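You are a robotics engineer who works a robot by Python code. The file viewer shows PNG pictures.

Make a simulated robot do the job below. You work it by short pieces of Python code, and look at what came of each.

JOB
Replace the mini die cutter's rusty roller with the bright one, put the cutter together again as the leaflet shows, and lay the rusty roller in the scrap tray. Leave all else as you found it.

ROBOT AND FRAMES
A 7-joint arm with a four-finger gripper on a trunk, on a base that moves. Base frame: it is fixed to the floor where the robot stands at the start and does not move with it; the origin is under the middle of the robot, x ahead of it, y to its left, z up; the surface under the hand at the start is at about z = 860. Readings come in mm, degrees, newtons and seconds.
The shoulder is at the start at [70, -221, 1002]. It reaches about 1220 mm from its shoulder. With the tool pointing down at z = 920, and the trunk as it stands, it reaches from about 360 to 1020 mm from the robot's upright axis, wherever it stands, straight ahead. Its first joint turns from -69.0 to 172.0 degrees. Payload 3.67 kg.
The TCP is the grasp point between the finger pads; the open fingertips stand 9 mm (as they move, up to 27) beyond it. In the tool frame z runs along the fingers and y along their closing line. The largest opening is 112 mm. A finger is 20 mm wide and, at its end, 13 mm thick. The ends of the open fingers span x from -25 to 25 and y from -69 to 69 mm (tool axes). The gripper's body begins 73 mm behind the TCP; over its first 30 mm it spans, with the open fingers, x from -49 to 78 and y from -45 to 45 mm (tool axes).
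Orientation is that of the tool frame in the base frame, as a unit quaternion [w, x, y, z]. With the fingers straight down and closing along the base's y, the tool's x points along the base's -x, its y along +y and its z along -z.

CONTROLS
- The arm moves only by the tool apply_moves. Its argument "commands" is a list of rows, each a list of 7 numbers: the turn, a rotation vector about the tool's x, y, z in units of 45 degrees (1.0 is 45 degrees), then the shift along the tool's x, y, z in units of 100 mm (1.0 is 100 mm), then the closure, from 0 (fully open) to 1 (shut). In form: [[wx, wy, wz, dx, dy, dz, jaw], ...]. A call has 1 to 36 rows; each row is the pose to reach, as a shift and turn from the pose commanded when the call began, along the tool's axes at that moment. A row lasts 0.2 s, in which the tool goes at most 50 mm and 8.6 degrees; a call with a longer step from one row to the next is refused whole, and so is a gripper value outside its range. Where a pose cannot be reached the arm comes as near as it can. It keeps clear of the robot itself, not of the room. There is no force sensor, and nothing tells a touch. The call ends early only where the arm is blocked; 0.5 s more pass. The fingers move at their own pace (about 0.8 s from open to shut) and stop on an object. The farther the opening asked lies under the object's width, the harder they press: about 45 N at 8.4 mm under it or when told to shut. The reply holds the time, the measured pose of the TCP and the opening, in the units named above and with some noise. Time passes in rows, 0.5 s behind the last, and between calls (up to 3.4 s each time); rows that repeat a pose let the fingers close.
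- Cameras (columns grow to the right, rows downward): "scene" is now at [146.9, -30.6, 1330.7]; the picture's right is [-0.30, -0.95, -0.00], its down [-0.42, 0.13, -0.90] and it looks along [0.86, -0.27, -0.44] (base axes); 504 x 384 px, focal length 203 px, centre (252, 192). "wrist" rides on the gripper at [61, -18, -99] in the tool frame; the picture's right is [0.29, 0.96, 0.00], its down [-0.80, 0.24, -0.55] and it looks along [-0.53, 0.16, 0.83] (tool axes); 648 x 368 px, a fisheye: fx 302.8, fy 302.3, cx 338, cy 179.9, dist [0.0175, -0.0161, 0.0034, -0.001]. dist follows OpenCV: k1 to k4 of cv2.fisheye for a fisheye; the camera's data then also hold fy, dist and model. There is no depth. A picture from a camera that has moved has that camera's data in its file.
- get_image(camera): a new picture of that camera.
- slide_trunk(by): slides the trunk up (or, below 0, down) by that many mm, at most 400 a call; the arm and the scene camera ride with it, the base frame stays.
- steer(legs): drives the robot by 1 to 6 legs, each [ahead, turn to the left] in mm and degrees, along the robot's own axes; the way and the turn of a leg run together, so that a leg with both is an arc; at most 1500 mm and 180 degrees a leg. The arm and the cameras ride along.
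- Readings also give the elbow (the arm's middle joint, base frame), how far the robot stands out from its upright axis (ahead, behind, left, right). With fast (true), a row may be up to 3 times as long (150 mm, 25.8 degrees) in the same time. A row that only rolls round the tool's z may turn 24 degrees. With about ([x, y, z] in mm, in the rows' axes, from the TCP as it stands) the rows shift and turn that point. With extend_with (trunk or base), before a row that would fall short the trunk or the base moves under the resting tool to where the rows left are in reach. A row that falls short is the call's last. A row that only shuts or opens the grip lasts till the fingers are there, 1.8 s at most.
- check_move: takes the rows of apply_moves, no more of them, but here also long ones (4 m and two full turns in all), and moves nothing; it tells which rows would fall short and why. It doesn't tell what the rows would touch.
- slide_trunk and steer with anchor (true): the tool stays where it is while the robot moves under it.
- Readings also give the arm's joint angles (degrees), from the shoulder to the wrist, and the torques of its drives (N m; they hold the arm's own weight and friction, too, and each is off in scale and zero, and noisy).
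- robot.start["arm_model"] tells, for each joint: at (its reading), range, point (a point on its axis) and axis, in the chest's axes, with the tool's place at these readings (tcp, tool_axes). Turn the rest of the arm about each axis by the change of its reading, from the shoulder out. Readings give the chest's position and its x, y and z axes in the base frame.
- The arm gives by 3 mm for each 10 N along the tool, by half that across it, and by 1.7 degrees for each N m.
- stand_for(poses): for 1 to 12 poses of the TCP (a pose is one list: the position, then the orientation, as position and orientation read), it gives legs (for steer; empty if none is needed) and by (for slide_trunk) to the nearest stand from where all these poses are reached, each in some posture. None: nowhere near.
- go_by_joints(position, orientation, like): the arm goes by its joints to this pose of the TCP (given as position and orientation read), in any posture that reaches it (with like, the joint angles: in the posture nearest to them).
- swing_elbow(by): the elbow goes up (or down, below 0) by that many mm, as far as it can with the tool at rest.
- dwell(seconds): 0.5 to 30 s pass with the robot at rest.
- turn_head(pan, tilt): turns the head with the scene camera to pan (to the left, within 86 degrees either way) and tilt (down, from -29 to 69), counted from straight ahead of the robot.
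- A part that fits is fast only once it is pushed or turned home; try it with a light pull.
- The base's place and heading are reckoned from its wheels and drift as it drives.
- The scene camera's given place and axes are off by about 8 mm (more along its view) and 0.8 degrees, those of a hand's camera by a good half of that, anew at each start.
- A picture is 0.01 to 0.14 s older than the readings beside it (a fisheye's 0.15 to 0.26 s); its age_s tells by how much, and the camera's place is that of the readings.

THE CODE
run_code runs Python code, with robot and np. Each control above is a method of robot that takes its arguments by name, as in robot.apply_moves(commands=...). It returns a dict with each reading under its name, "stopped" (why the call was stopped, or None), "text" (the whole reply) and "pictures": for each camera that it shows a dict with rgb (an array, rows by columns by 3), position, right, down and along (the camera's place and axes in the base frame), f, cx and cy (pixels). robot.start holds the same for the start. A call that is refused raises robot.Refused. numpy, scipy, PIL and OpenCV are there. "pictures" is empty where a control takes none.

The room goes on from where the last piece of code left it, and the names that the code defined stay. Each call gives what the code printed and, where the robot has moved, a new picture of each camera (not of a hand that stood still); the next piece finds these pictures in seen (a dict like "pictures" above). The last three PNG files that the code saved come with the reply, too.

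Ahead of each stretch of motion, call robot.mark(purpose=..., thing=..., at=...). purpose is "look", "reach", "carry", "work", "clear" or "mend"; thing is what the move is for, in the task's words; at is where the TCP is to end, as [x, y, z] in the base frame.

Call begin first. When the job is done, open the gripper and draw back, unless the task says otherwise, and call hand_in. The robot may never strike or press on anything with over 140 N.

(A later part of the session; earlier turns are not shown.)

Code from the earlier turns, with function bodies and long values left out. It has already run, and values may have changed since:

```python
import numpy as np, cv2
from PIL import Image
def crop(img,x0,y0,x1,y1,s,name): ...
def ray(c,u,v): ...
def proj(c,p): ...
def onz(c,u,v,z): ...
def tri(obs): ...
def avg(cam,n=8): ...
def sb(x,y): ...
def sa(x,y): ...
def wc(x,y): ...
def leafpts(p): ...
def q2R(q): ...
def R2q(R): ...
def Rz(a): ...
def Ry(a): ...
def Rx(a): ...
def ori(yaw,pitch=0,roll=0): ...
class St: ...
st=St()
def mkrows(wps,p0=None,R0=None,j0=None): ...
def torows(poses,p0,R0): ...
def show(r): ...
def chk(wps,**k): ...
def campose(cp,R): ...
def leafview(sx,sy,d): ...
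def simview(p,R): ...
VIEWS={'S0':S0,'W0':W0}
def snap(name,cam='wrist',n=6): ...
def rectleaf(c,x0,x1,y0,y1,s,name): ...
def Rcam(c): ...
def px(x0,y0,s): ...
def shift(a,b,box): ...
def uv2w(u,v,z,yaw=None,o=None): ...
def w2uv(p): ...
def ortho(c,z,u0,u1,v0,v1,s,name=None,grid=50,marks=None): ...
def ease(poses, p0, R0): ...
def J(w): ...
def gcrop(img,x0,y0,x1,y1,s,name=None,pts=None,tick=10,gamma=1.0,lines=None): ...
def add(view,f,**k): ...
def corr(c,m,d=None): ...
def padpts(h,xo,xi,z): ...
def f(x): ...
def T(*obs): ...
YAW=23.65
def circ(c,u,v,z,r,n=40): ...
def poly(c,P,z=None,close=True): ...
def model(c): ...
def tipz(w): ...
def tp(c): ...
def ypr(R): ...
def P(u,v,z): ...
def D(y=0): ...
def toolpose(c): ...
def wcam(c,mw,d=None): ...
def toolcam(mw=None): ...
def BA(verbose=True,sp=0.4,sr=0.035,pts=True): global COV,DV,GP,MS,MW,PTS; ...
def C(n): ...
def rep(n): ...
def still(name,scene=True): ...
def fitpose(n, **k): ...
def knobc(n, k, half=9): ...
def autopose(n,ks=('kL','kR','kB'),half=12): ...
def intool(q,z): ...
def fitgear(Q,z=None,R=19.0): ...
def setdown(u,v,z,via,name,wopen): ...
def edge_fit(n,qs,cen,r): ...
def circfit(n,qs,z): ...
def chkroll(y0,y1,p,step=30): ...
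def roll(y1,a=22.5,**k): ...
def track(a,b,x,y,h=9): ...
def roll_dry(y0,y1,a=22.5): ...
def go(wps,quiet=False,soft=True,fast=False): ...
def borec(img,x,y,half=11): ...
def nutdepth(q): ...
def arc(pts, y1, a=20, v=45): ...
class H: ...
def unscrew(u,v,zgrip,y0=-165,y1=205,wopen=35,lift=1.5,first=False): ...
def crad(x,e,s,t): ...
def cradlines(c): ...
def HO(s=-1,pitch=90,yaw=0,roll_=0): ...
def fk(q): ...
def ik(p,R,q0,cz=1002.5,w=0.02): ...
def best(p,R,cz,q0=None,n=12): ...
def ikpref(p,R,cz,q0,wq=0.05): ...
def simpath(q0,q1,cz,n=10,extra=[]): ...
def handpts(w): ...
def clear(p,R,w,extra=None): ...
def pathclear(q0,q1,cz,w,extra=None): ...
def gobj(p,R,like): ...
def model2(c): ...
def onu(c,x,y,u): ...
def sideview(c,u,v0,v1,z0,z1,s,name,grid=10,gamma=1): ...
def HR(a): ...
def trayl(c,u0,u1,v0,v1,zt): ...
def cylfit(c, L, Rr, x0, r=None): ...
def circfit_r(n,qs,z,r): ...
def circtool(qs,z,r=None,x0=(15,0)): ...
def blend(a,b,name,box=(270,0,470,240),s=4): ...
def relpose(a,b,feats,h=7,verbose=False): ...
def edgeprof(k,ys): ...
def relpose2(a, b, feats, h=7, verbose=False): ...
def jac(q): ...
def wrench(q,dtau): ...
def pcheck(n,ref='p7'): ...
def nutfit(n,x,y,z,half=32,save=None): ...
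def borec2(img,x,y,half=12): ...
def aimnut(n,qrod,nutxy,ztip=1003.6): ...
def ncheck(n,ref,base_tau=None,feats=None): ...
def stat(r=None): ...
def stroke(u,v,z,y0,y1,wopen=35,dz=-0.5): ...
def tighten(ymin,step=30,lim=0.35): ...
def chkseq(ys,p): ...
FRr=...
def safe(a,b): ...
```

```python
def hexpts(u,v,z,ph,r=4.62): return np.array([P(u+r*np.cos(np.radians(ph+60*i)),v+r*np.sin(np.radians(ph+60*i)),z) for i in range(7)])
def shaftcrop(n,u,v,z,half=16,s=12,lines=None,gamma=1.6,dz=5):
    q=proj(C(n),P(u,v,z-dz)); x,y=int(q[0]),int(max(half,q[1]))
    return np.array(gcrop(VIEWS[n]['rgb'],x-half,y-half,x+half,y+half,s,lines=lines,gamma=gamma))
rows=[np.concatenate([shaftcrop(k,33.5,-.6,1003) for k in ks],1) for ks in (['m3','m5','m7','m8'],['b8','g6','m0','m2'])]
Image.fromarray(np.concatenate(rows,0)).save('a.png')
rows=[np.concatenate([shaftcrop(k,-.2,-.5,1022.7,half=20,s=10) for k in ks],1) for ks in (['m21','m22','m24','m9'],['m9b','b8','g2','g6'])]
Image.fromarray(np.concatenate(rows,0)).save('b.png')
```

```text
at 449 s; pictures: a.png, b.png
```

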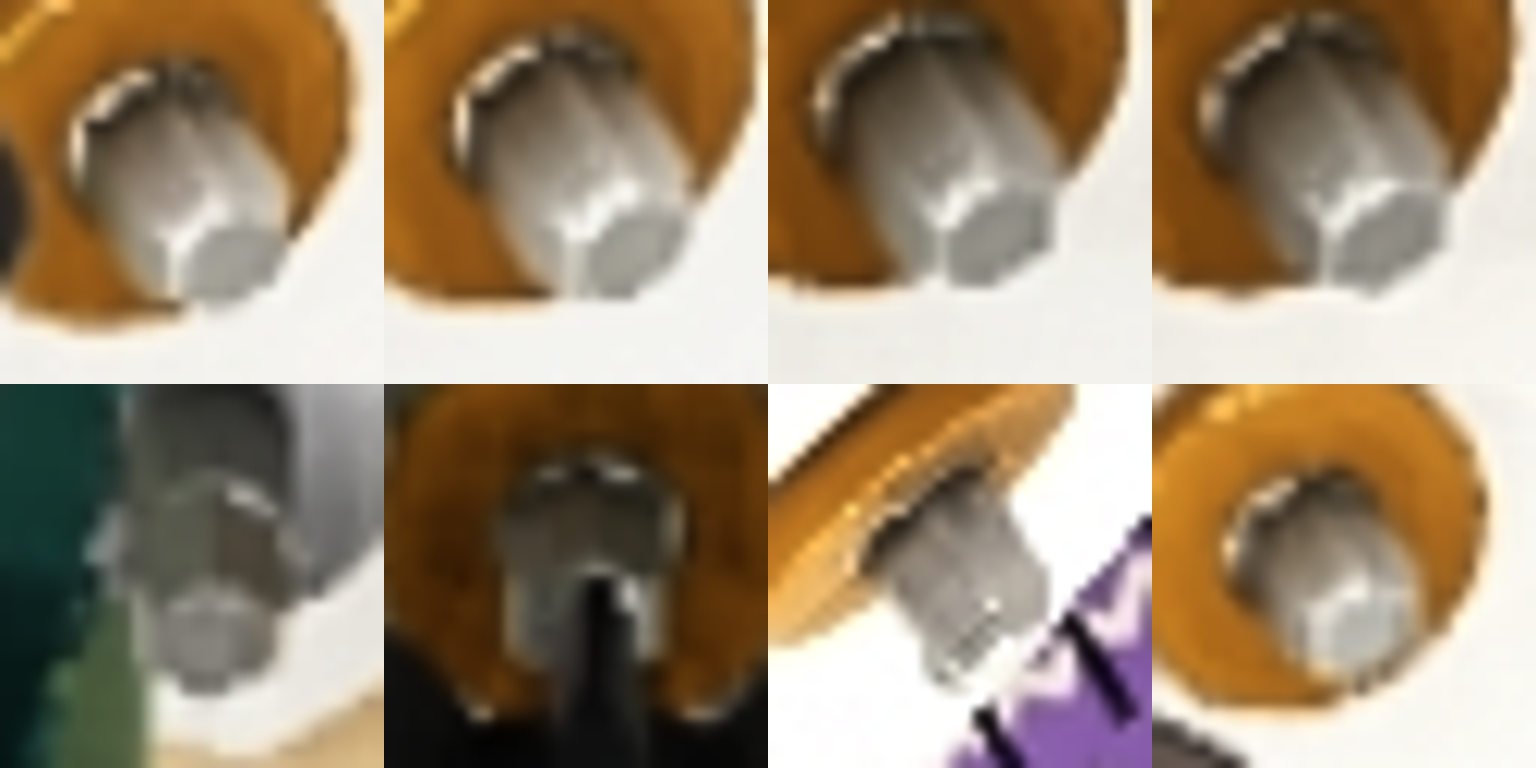

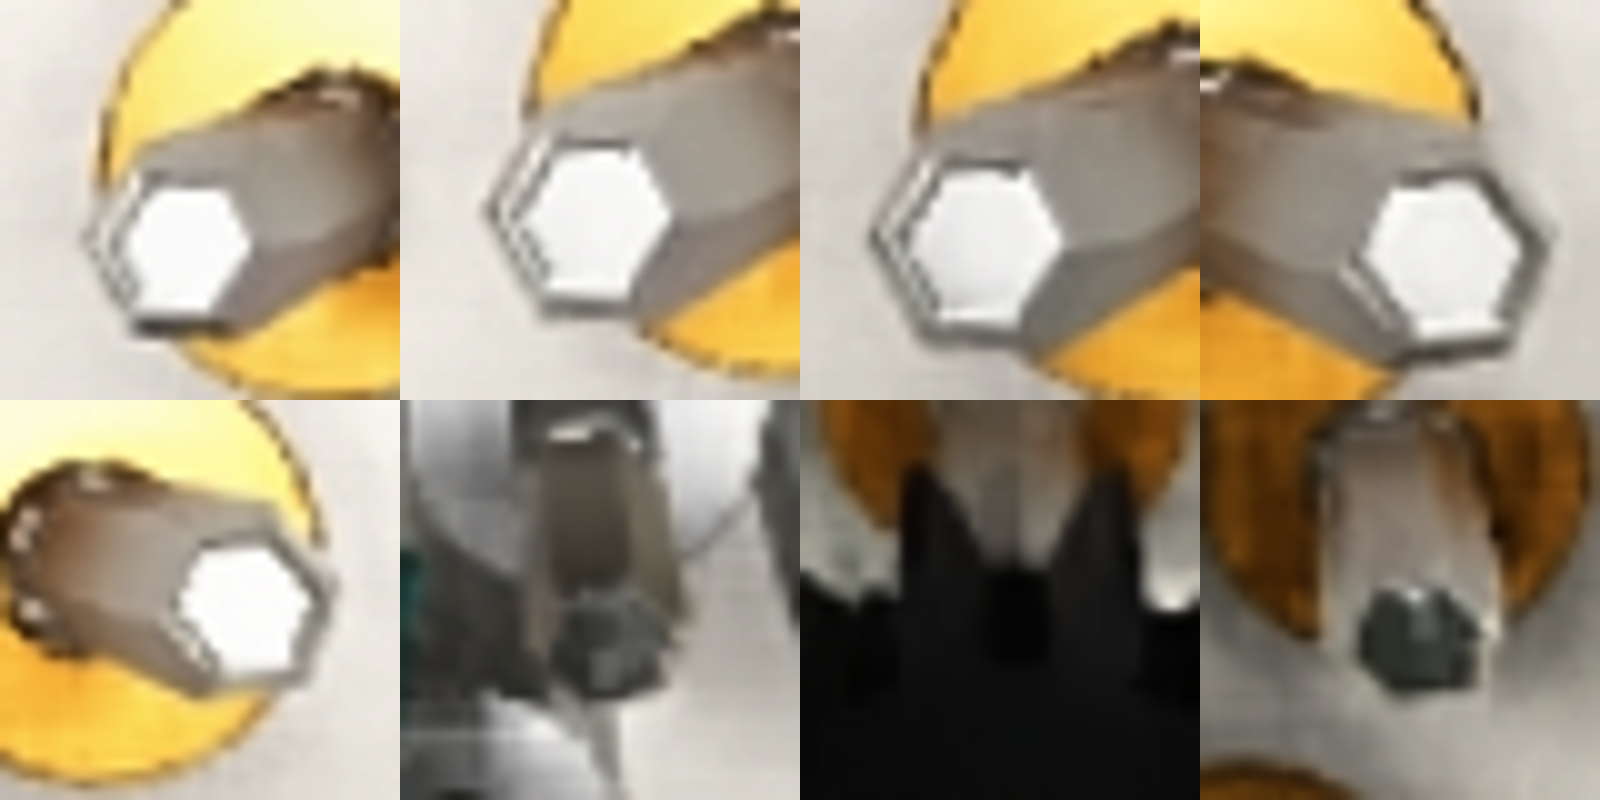

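```python
from scipy.ndimage import map_coordinates
from scipy.optimize import minimize
def hexfit(n,u,v,z,r0,sign=1,dl=0.45,nside=6,verbose=True,span=1.2):
    g=VIEWS[n]['rgb'].astype(float).mean(2); c=C(n); ts=np.linspace(-.38,.38,7)
    def score(x):
        u_,v_,a,ph=x; A=np.radians(ph+360/nside*(np.arange(nside)+.5))[:,None]; L=2*a*np.tan(np.pi/nside)*ts[None]
        out=[]
        for d in (-dl,dl):
            U=u_+(a+d)*np.cos(A)-L*np.sin(A); V=v_+(a+d)*np.sin(A)+L*np.cos(A)
            W=P(0,0,z)+np.c_[U.ravel(),V.ravel(),0*U.ravel()]@Rz(YAW).T; q=proj(c,W); out.append(map_coordinates(g,[q[:,1],q[:,0]],order=3,mode='nearest',prefilter=False))
        e=sign*(out[0]-out[1]); return -np.mean(np.sign(e)*np.sqrt(np.abs(e)))
    st0=sorted([(score([u+du,v+dv,r0,ph]),[u+du,v+dv,r0,ph]) for du in np.linspace(-span,span,5) for dv in np.linspace(-span,span,5) for ph in np.arange(0,360/nside,10)],key=lambda t:t[0])[:3]
    s=min([minimize(score,x0,method='Nelder-Mead',options=dict(initial_simplex=np.r_[[x0],np.array(x0)+np.diag([.3,.3,.2,4])],xatol=.02,fatol=.002)) for _,x0 in st0],key=lambda s:s.fun)
    x=s.x.copy(); x[3]=(x[3]+30)%60-30
    if verbose: print(n,'centre',x[:2],'AF',round(2*x[2],2),'vertex phase',round(x[3],1),'score',round(-s.fun,1))
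    return x
for k in ['m21','m22','m23','m24','m9','m9b']: hexfit(k,-.2,-.5,1023,3.0)
XR={}
for k in ['m3','m4','m5','m6','m7','m8']: XR[k]=hexfit(k,33.5,-.6,1003.3,3.0,sign=-1)
hexfit('b8',33.5,-.6,1003.3,3.0); hexfit('b8',-.2,-.5,1023,3.0,sign=-1); hexfit('g6',-.2,-.5,1023,3.0,sign=-1)
xg=hexfit('m18',-14.7,-178,871.5,4.3,sign=-1,span=2)
ims=[shaftcrop(k,33.5,-.6,1003,lines=[proj(C(k),hexpts(*XR[k][:2],1003.3,XR[k][3],XR[k][2]/.866))]) for k in ['m3','m5','m7','m8']]
Image.fromarray(np.concatenate(ims,1)).save('a.png')
gcrop(VIEWS['m18']['rgb'],360,10,445,95,10,'b.png',lines=[proj(C('m18'),hexpts(*xg[:2],871.5,xg[3],xg[2]/.866))])
```

```text
m21 centre [-1.03 -1.34] AF 4.86 vertex phase -3.3 score 7.6
m22 centre [ 0.76 -1.28] AF 4.76 vertex phase 0.6 score 7.5
m23 centre [-0.02 -1.58] AF 4.85 vertex phase 2.1 score 7.7
m24 centre [-0.32 -1.5 ] AF 4.79 vertex phase 1.9 score 7.9
m9 centre [-0.9  0.6] AF 4.87 vertex phase 2.0 score 8.6
m9b centre [ 0.13 -0.9 ] AF 4.89 vertex phase 1.1 score 7.6
m3 centre [32.88 -0.36] AF 4.81 vertex phase 9.4 score 4.6
m4 centre [34.47  0.3 ] AF 4.98 vertex phase 18.8 score 5.0
m5 centre [33.78  0.39] AF 5.07 vertex phase 17.4 score 5.2
m6 centre [34.52 -0.08] AF 4.95 vertex phase 13.4 score 5.6
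m7 centre [33.32  1.44] AF 5.12 vertex phase 26.7 score 5.6
m8 centre [33.45  1.39] AF 5.07 vertex phase 3.3 score 5.5
b8 centre [33.42 -1.52] AF 5.92 vertex phase 3.3 score 2.8
b8 centre [ 0.46 -0.21] AF 5.76 vertex phase -3.1 score 5.4
g6 centre [ 0.07 -0.39] AF 5.62 vertex phase -2.9 score 7.6
m18 centre [ -14.72 -178.19] AF 8.54 vertex phase -14.6 score 7.0
at 449 s; pictures: a.png, b.png
```

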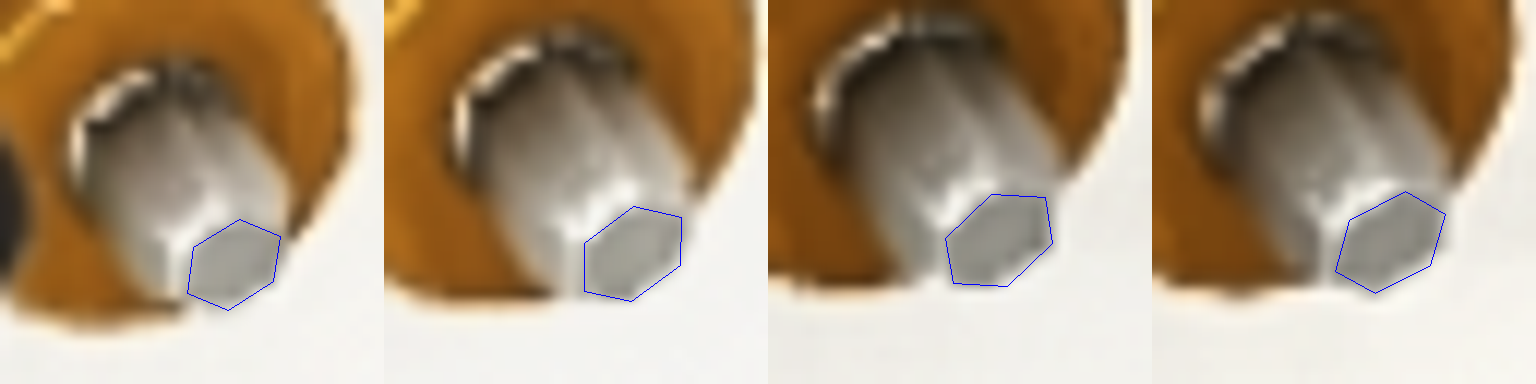

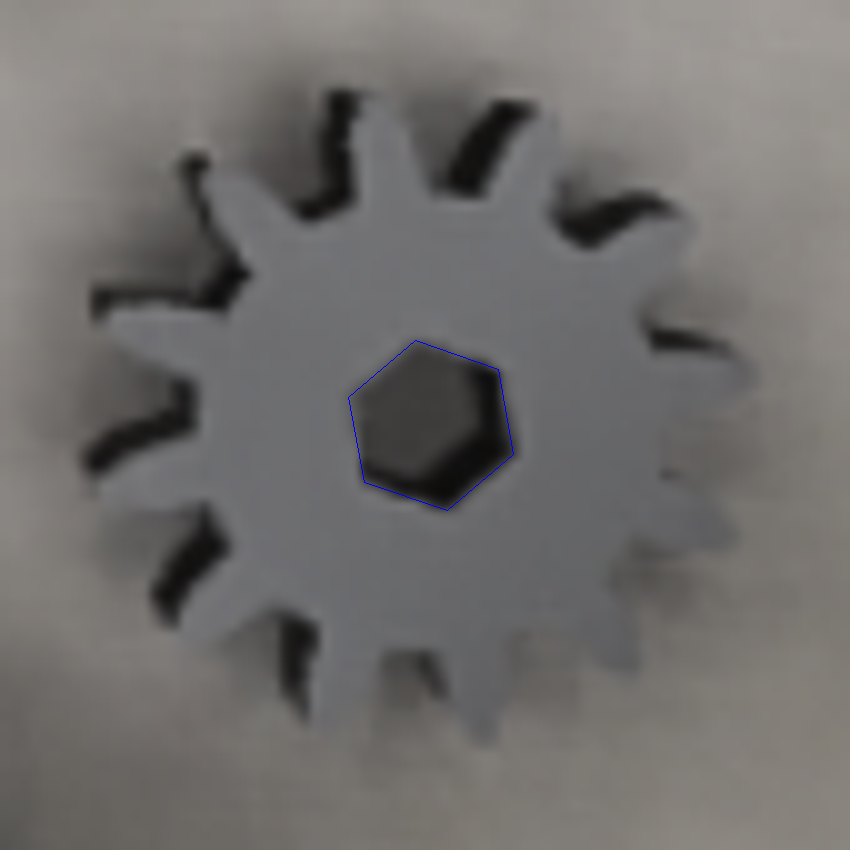

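```python
def prism(n,u,v,ph,z0=991.5,z1=1001.8,z2=1003.3,af2=5.0):
    c=C(n); cam=w2uv(c['position']); A=hexpts(u,v,z0,ph); B=hexpts(u,v,z1,ph); T_=hexpts(u,v,z2,ph,af2/2/.866)
    a0=np.degrees(np.arctan2(cam[1]-v,cam[0]-u)); L=[proj(c,T_)]
    for i in range(6):
        if abs((ph+60*i-a0+180)%360-180)<115: L.append(proj(c,np.array([A[i],B[i],T_[i]])))
    return L
def sc2(n,lines=None,s=14,half=14):
    q=proj(C(n),P(33.5,-.6,999)); x,y=int(q[0]),int(q[1]); im=VIEWS[n]['rgb'].astype(float); sub=im[y-half:y+half,x-half:x+half]
    lo_,hi_=np.percentile(sub,3),np.percentile(sub,97); im=np.clip((im-lo_)/(hi_-lo_)*255,0,255).astype(np.uint8)
    return np.array(gcrop(im,x-half,y-half,x+half,y+half,s,lines=lines))
rows=[]
for k,(u,v) in (('m6',(34.5,-.1)),('m7',(33.4,1.4)),('b8',(33.6,-.4))):
    rows.append(np.concatenate([sc2(k)]+[sc2(k,prism(k,u,v,ph)) for ph in (-15,5,20)],1))
Image.fromarray(np.concatenate(rows,0)).save('a.png')
rows=[np.concatenate([sc2(k,s=14) for k in ks],1) for ks in (['h4','p2','r0','r3'],['g6','b4','b3','m2'])]
Image.fromarray(np.concatenate(rows,0)).save('b.png')
```

```text
at 449 s; pictures: a.png, b.png
```

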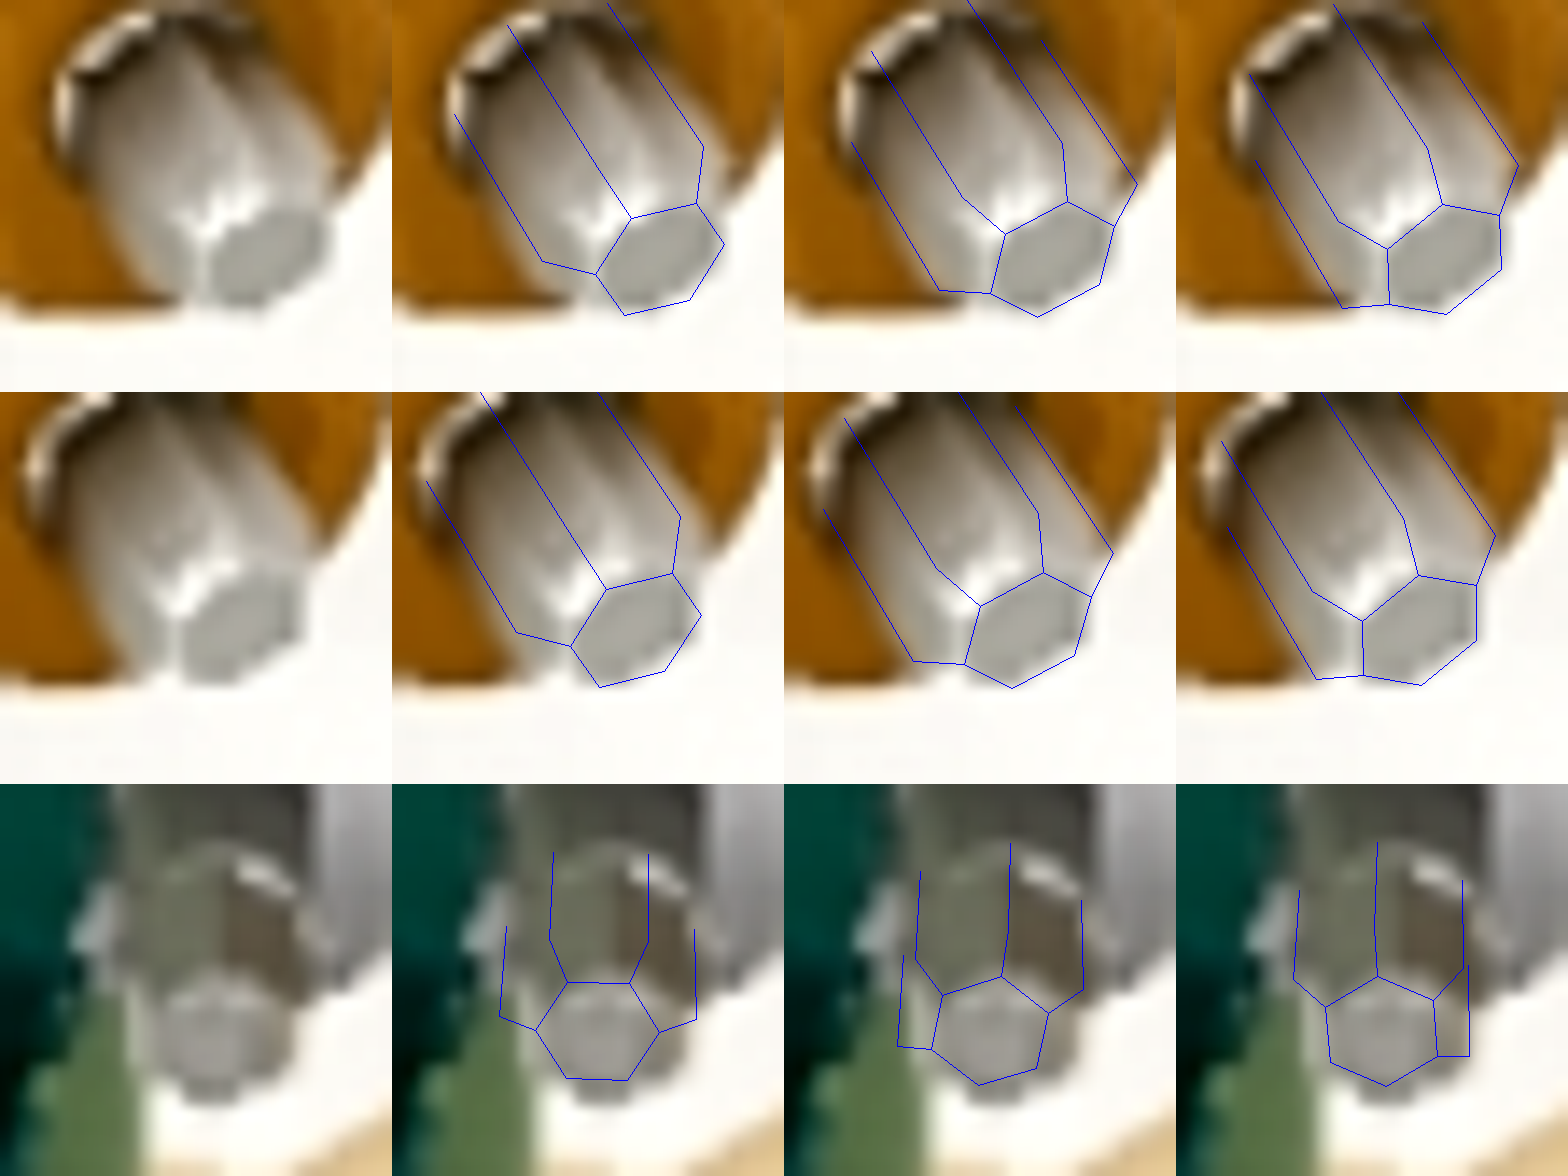

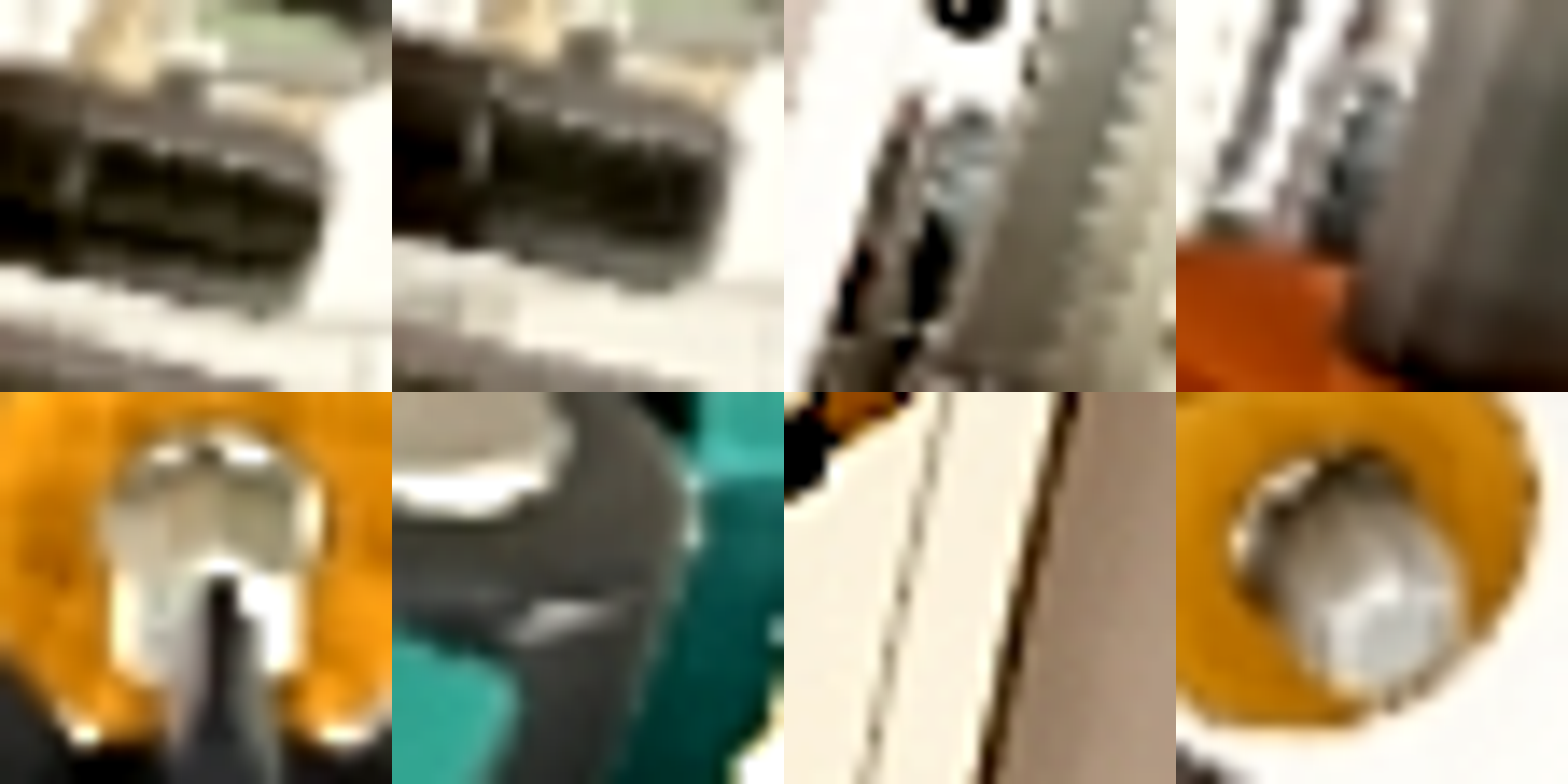

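```python
def gc(n,u,v,z,half=20,s=10,g=0.5,lines=None):
    q=proj(C(n),P(u,v,z)); x,y=int(q[0]),int(max(half,q[1])); im=VIEWS[n]['rgb'].astype(float); sub=im[y-half:y+half,x-half:x+half]
    lo_,hi_=np.percentile(sub,1),np.percentile(sub,97); im=np.clip((im-lo_)/(hi_-lo_)*255,0,255).astype(np.uint8)
    return np.array(gcrop(im,x-half,y-half,x+half,y+half,s,lines=lines,gamma=g))
r1=[gc('g4',33.5,-.5,1002),gc('g4',33.5,-.5,1002,lines=[proj(C('g4'),hexpts(33.5,-.5,1002,-15,4.9))]),gc('g5',33.5,-.5,1002),gc('g5',33.5,-.5,1002,lines=[proj(C('g5'),hexpts(33.5,-.5,1002,-15,4.9))])]
r2=[gc('g6',33.5,-.5,1047.5),gc('g7b',-14.7,-178,871),gc('g3b',47,-178,871),gc('g2',0,0,1047.5)]
Image.fromarray(np.concatenate([np.concatenate(r1,1),np.concatenate(r2,1)],0)).save('a.png')
hexfit('g6',33.5,0,1047.5,4.3,sign=-1,span=2); hexfit('g7b',-14.7,-178,871.3,4.3,sign=-1,span=2); hexfit('g3b',47,-178,871.3,4.3,sign=-1,span=2)
for k in ['m20','m22','m24','m25','m17']:
    hexfit(k,-14.7,-178,871.5,4.3,sign=-1,span=2.5,dl=.7); hexfit(k,47,-178,871.5,4.3,sign=-1,span=2.5,dl=.7)
```

```text
g6 centre [33.02 -0.16] AF 4.58 vertex phase 11.9 score 4.5
g7b centre [ -17.63 -179.43] AF 8.47 vertex phase -15.9 score 4.5
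g3b centre [  46.06 -178.53] AF 8.32 vertex phase -29.1 score 4.5
m20 centre [ -14.71 -177.44] AF 8.14 vertex phase -11.9 score 5.2
m20 centre [  47.14 -176.78] AF 8.13 vertex phase -28.7 score 5.7
m22 centre [ -13.2  -176.47] AF 8.15 vertex phase -7.5 score 5.5
m22 centre [  48.61 -175.68] AF 8.14 vertex phase -26.0 score 6.2
m24 centre [ -14.12 -176.53] AF 8.03 vertex phase -18.0 score 5.6
m24 centre [  47.46 -175.59] AF 8.32 vertex phase -28.1 score 6.0
m25 centre [ -17.68 -177.99] AF 8.43 vertex phase -19.1 score 7.4
m25 centre [  44.22 -178.6 ] AF 8.1 vertex phase 29.6 score 7.1
m17 centre [ -17.34 -174.42] AF 8.21 vertex phase -18.1 score 6.9
m17 centre [  44.12 -175.61] AF 8.25 vertex phase -29.3 score 6.9
at 449 s; pictures: a.png
```

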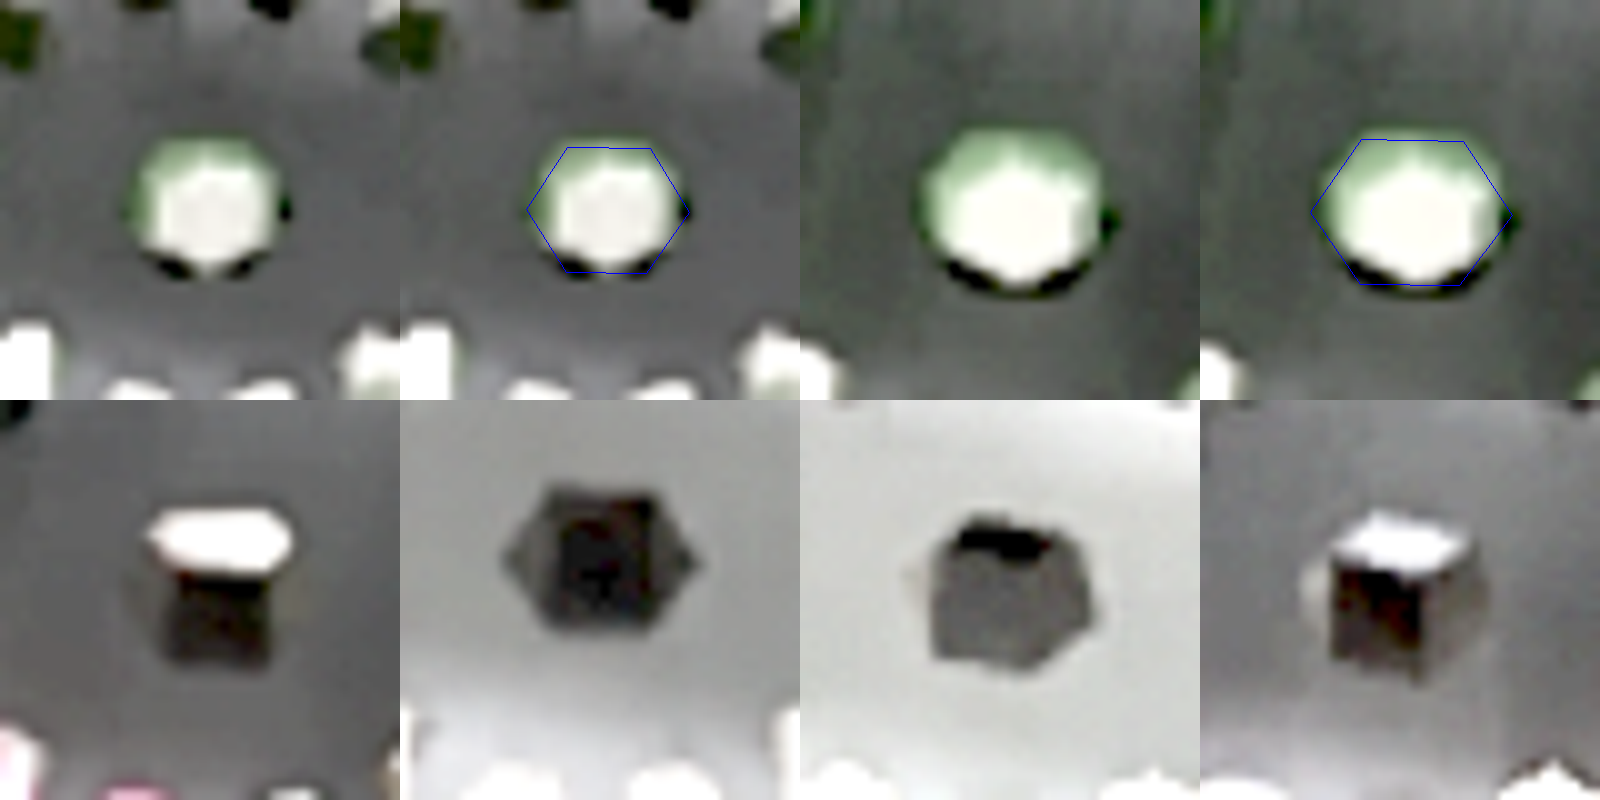

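```python
robot.mark(purpose='clear',thing='right nut',at=[float(x) for x in P(-24.4,-62.1,1044)])
go([dict(j=J(38),jnow=True,n=1),dict(p=P(-24.4,-62.1,1044),R=D(0),v=26)],quiet=True); st.yaw=0
robot.mark(purpose='reach',thing='rear gear',at=[float(x) for x in P(-31,-178.3,889.3)])
go([dict(p=P(-28,-150,1030),j=J(48),v=44),dict(p=P(-31,-178.3,975),j=J(52),v=40),dict(p=P(-31,-178.3,925),v=35)])
still('q0'); rep('q0')
for k in ['g5','g7a','g7b','g1','g3a','g3b']: rep(k)
x=hexfit('q0',-16,-178,870.8,4.3,sign=-1,span=2.5)
gcrop(VIEWS['q0']['rgb'],270,70,430,230,6,'a.png',lines=[proj(C('q0'),hexpts(*x[:2],870.8,x[3],x[2]/.866))],gamma=.7)
```

```text
t 452.4 pos [ 742.7 -174.3  924.5] err [-0.53  0.76 -0.5 ] rot err [ 0.07  0.25 -0.11] open 51.4 stopped None
   q [116.1, 20.3, 25.8, 99.9, -61.9, -36.7, 26.9] tau [50.47, 0.26, 8.47, -8.69, -0.08, 0.77, 0.47] chest z 1332.7
q0 actual uvz [ -31.35 -177.26  924.83] cmd [ -31.  -178.3  925. ] ypr [-0.04 -0.03  0.15] open 51.4 tau [50.56 -0.2   8.66 -7.74 -0.05  0.77  0.56]
g5 actual uvz [  18.49   -0.17 1020.33] cmd [  18.3    0.2 1020.7] ypr [-0.07  0.14  0.02] open 37.5 tau [ 39.05  10.57   2.21 -18.09  -0.01   0.88   0.53]
g7a actual uvz [ -30.99 -178.77  888.53] cmd [ -30.  -178.   889.3] ypr [-0.08  0.09  0.04] open None tau None
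g7b actual uvz [ -31.02 -179.08  888.31] cmd [ -30.  -178.   889.3] ypr [-0.08  0.1   0.05] open 51.7 tau None
g1 actual uvz [ -15.29   -1.32 1019.38] cmd [ -15.2   -0.  1020.7] ypr [-0.01  0.13  0.11] open 38.7 tau [ 36.12   9.67   1.68 -17.79  -0.12   0.92   0.54]
g3a actual uvz [  32.59 -178.18  887.83] cmd [  32.  -178.   888.5] ypr [-0.19  0.03 -0.04] open None tau None
g3b actual uvz [  32.56 -178.49  887.45] cmd [  32.  -178.   888.5] ypr [-0.18  0.04 -0.02] open 53.3 tau None
q0 centre [ -15.95 -178.14] AF 8.55 vertex phase -15.2 score 5.3
at 453 s; pictures: scene, wrist, a.png
```

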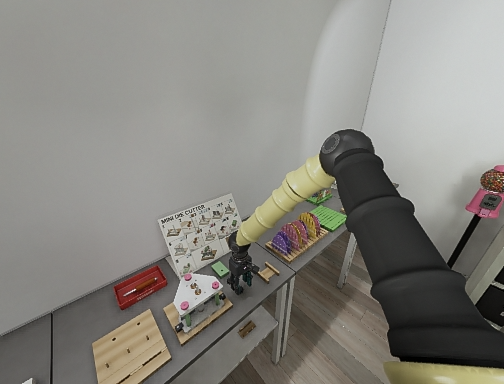

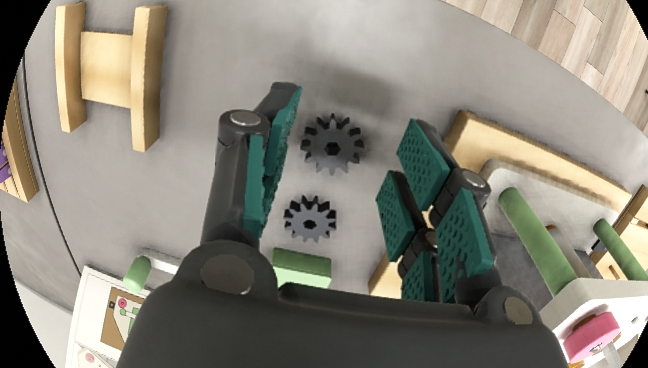

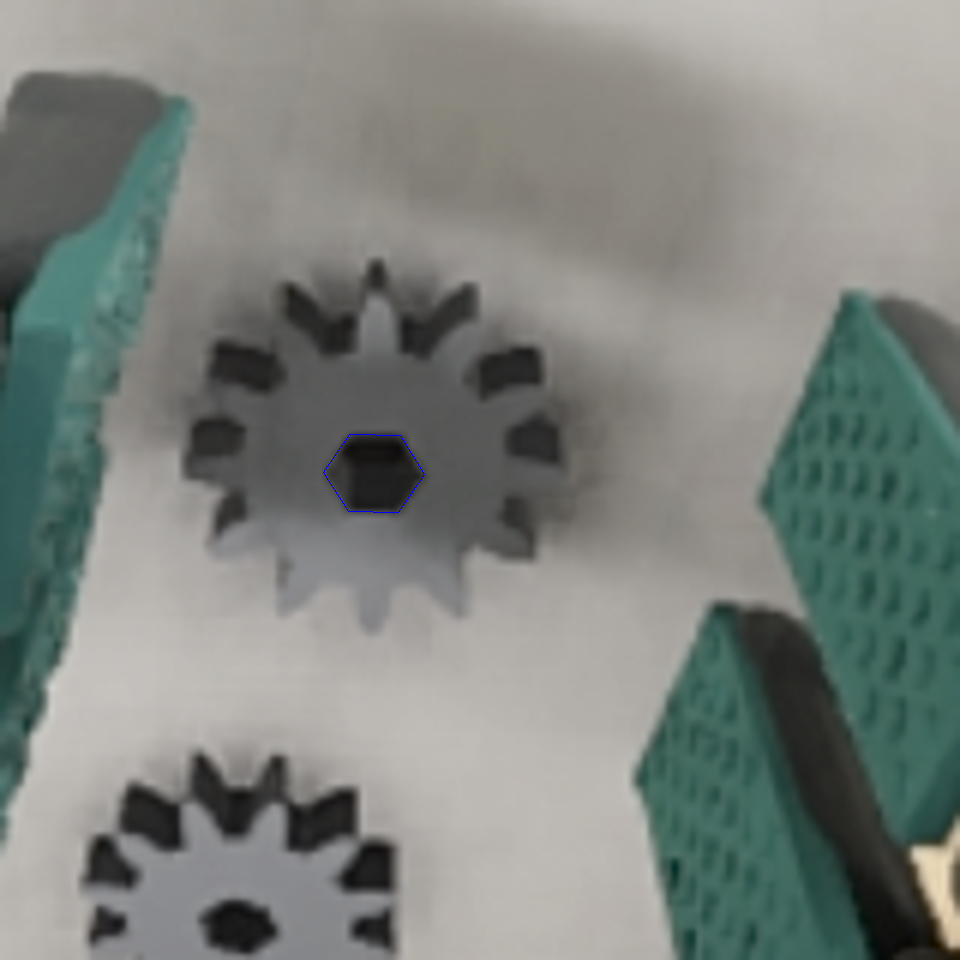

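```python
go([dict(p=P(-31,-178.5,900),v=25),dict(p=P(-31,-178.5,889.6),v=10),dict(j=J(28),jnow=True,n=2)])
snap('q1')
robot.mark(purpose='carry',thing='rear gear',at=[float(x) for x in P(18.3,0,1020.7)])
go([dict(p=P(-31,-178.5,925),v=25),dict(p=P(-15,-150,1055),v=44),dict(p=P(18.3,0,1066),v=40)])
still('q2'); rep('q2'); rep('g6')
blend('g6','q2','a.png',box=(270,90,420,240),s=5.3)
Image.fromarray(VIEWS['q2']['rgb']).resize((1296,736),Image.BICUBIC).save('b.png')
```

```text
t 454.6 pos [ 743.6 -174.9  890.5] err [0.29 0.34 0.9 ] rot err [ 0.18  0.27 -0.11] open 37.4 stopped None
   q [113.3, 18.9, 24.7, 98.2, -62.4, -34.3, 27.2] tau [50.14, 0.17, 7.24, -7.73, -0.11, 0.83, 0.56] chest z 1332.7
t 457.2 pos [ 716.3    8.7 1067. ] err [-0.56  0.66  1.  ] rot err [ 0.07  0.25 -0.11] open 37.4 stopped None
   q [125.5, 9.3, 36.8, 101.8, -51.8, -45.5, 35.2] tau [47.48, 6.09, 9.17, -11.24, -0.22, 0.73, 0.46] chest z 1332.4
q2 actual uvz [  18.32    0.89 1066.59] cmd [  18.3   -0.  1066. ] ypr [-0.23 -0.03  0.11] open 37.4 tau [ 48.01   5.8    8.89 -10.9   -0.13   0.86   0.56]
g6 actual uvz [  18.49   -0.16 1064.93] cmd [  18.3    0.2 1066. ] ypr [-0.06  0.02  0.02] open 37.5 tau [ 38.57  10.62   2.02 -18.47  -0.07   0.85   0.51]
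at 458 s; pictures: scene, wrist, a.png, b.png
```

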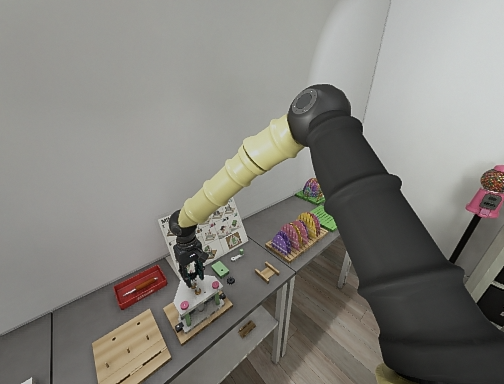

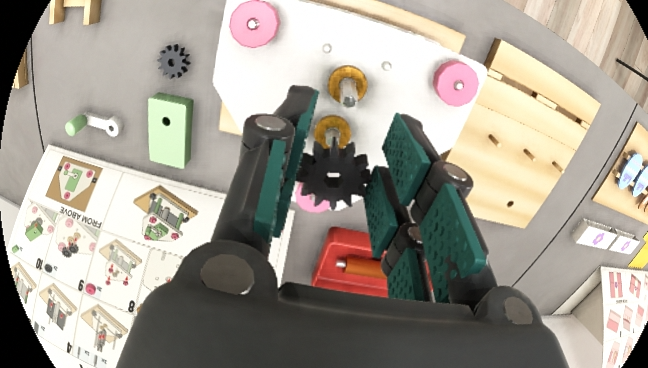

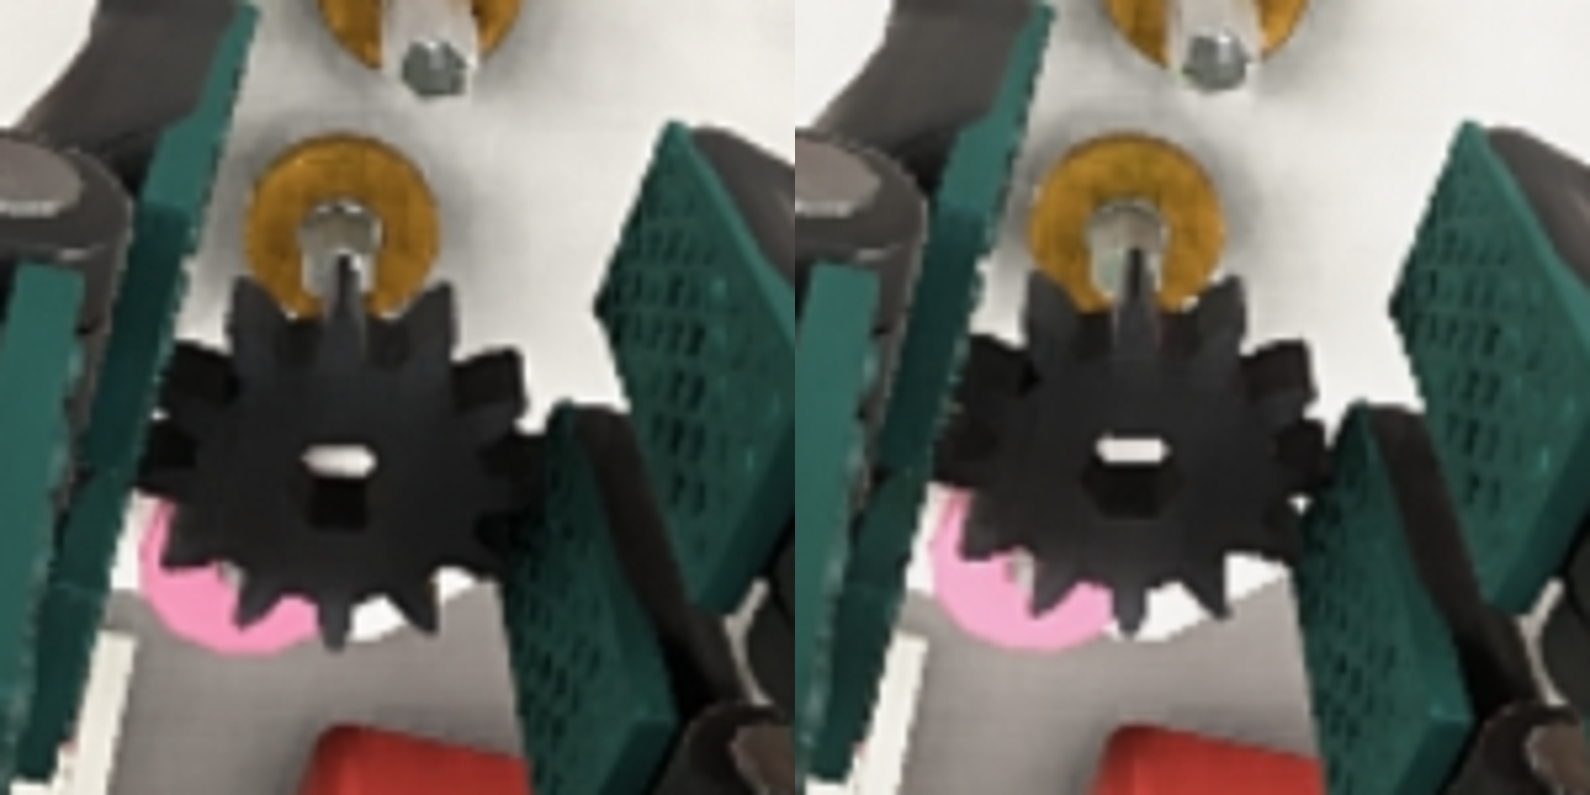

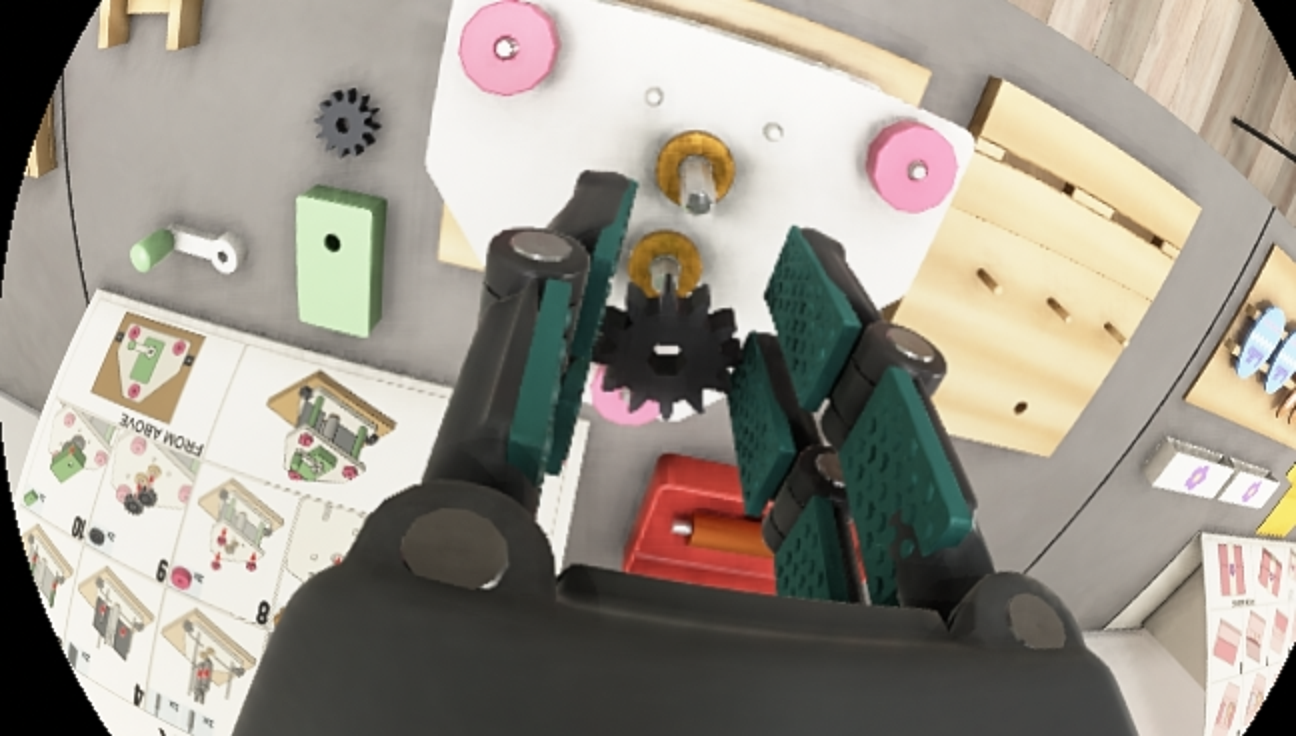

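```python
def enh(n,box,s,g=.55,hi=140):
    im=np.clip(VIEWS[n]['rgb'].astype(float)*255/hi,0,255).astype(np.uint8); return np.array(gcrop(im,*box,s,gamma=g))
Image.fromarray(np.concatenate([enh(k,(292,130,376,218),9.5) for k in ('g6','q2')],1)).save('a.png')
Image.fromarray(np.concatenate([enh(k,(292,130,376,218),9.5,hi=200) for k in ('g7a','q1')],1)).save('b.png')
FG=[(327,48,('z',990)),(387,66,('z',990)),(252,24,('z',1002)),(459,86,('z',1002)),(166,121,('z',877)),(113,128,('z',870)),(72,128,('z',900)),(510,204,('z',875)),(495,140,('z',885)),(348,76,('z',991)),(178,165,('z',877)),(214,83,('z',988)),(484,67,('z',988)),(342,264,('z',878))]
d=relpose2('g6','q2',FG,verbose=True)
```

```text
(327, 48) [0.28 0.69] 0.924
(387, 66) [0.27 0.66] 0.869
(252, 24) [-0.07 -0.11] 0.939
(459, 86) [0.11 0.  ] 0.955
(166, 121) [-0.05 -0.09] 0.996
(113, 128) [0.07 0.02] 0.983
(72, 128) [-0.18  0.02] 0.986
(510, 204) [0.06 0.05] 0.995
(495, 140) [ 0.07 -0.17] 0.99
(348, 76) [-0.61 -0.75] 0.743
(178, 165) [-0.04  0.02] 0.993
(214, 83) [0.11 0.31] 0.997
(484, 67) [-0.02  0.53] 0.991
(342, 264) [-6.86  3.58] 0.487
g6 -> q2 n 10 dpos uvz [-0.36  0.49  1.05] rot uvz [ 0.16  0.13 -0.02] med 0.06
at 458 s; pictures: a.png, b.png
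```

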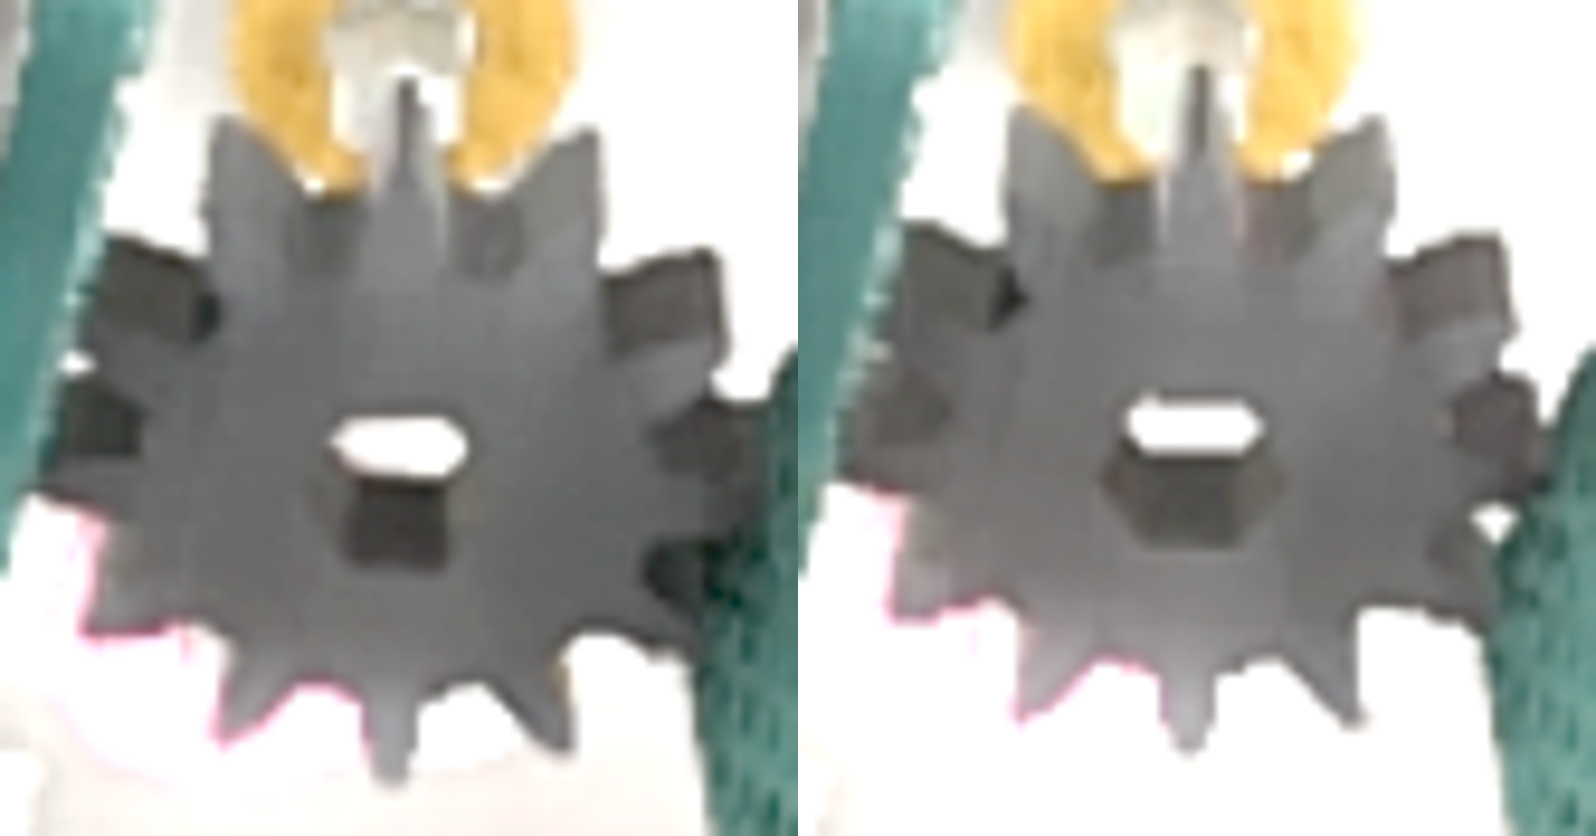

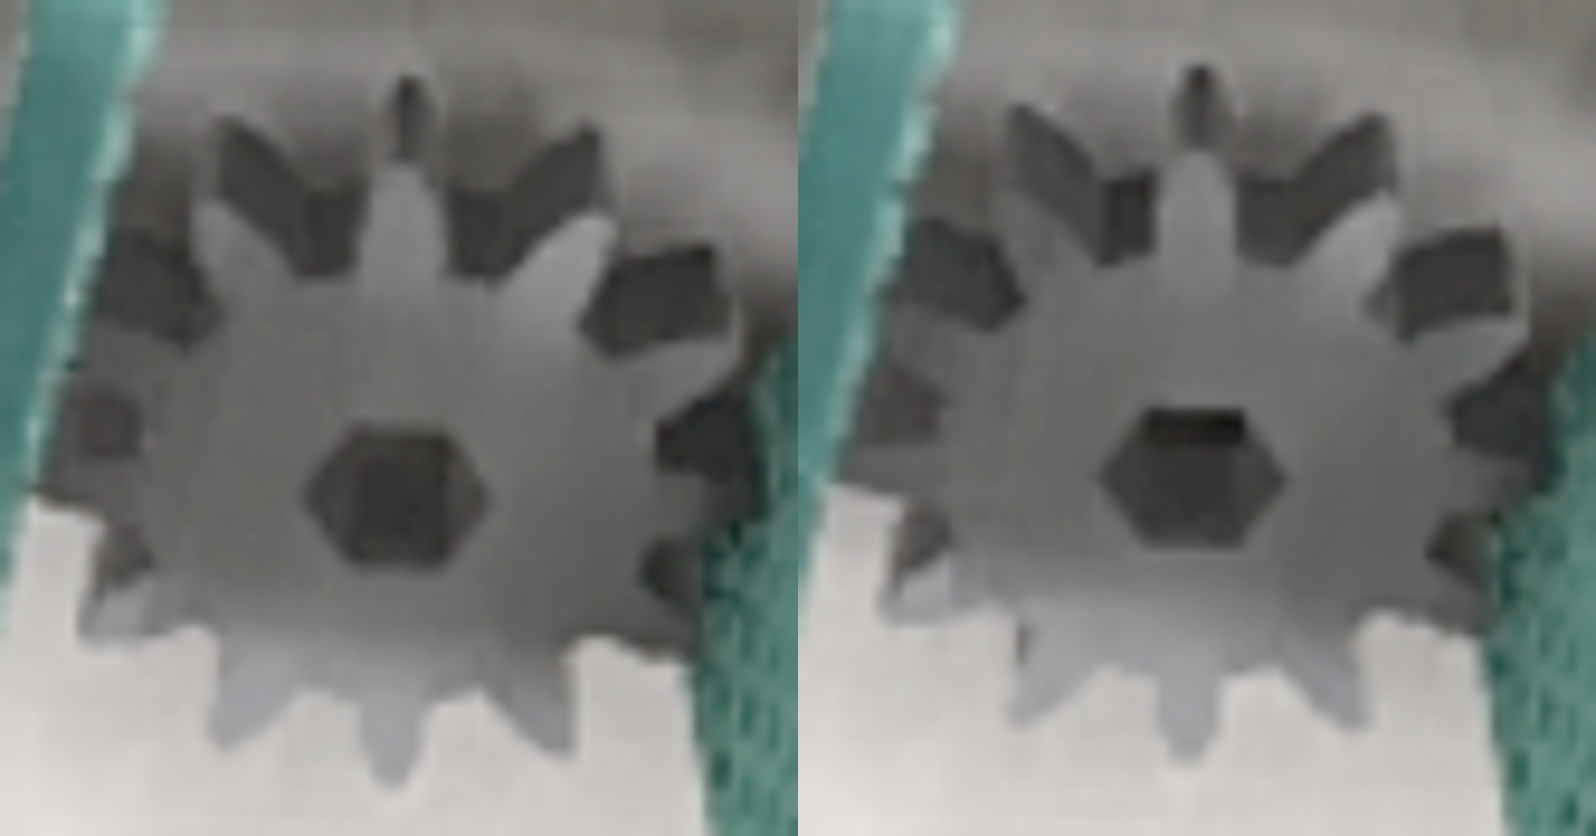

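```python
def bushc(n,x,y,half=26):
    img=VIEWS[n]['rgb']; S=6; x0,y0=int(x-half),max(0,int(y-half))
    sub=cv2.resize(img[y0:y0+2*half,x0:x0+2*half],None,fx=S,fy=S,interpolation=cv2.INTER_CUBIC).astype(float)
    m=((sub[...,0]-sub[...,2])>0.38*sub[...,0]).astype(np.uint8); cs,_=cv2.findContours(m,cv2.RETR_EXTERNAL,cv2.CHAIN_APPROX_NONE); k=cv2.convexHull(max(cs,key=cv2.contourArea))[:,0]
    return np.c_[x0+(k[:,0]+.5)/S-.5,y0+(k[:,1]+.5)/S-.5]
for n,zg,qb in (('g6',18.3,(333.2,181.9)),('q2',20.3,(333.0,179.8))):
    p,R=C(n)['tp']; Q=bushc(n,333,133); Q=Q[Q[:,1]<138]
    print(n,'bush',circtool(Q,p[2]-988.8,x0=(-15,0)),circtool(Q,p[2]-988.8,r=11.85,x0=(-15,0)),'gear',intool(qb,zg))
```

```text
g6 bush (array([-14.83,  -0.15,  12.14]), np.float64(0.36)) (array([-14.52,  -0.23,  12.7 ]), np.float64(0.76)) gear [-14.84  -0.11  18.3 ]
q2 bush (array([-15.81,  -1.2 ,  12.2 ]), np.float64(0.35)) (array([-15.41,  -1.32,  12.7 ]), np.float64(0.71)) gear [-14.96  -0.19  20.3 ]
at 458 s; pictures: none, as the robot has not moved
```

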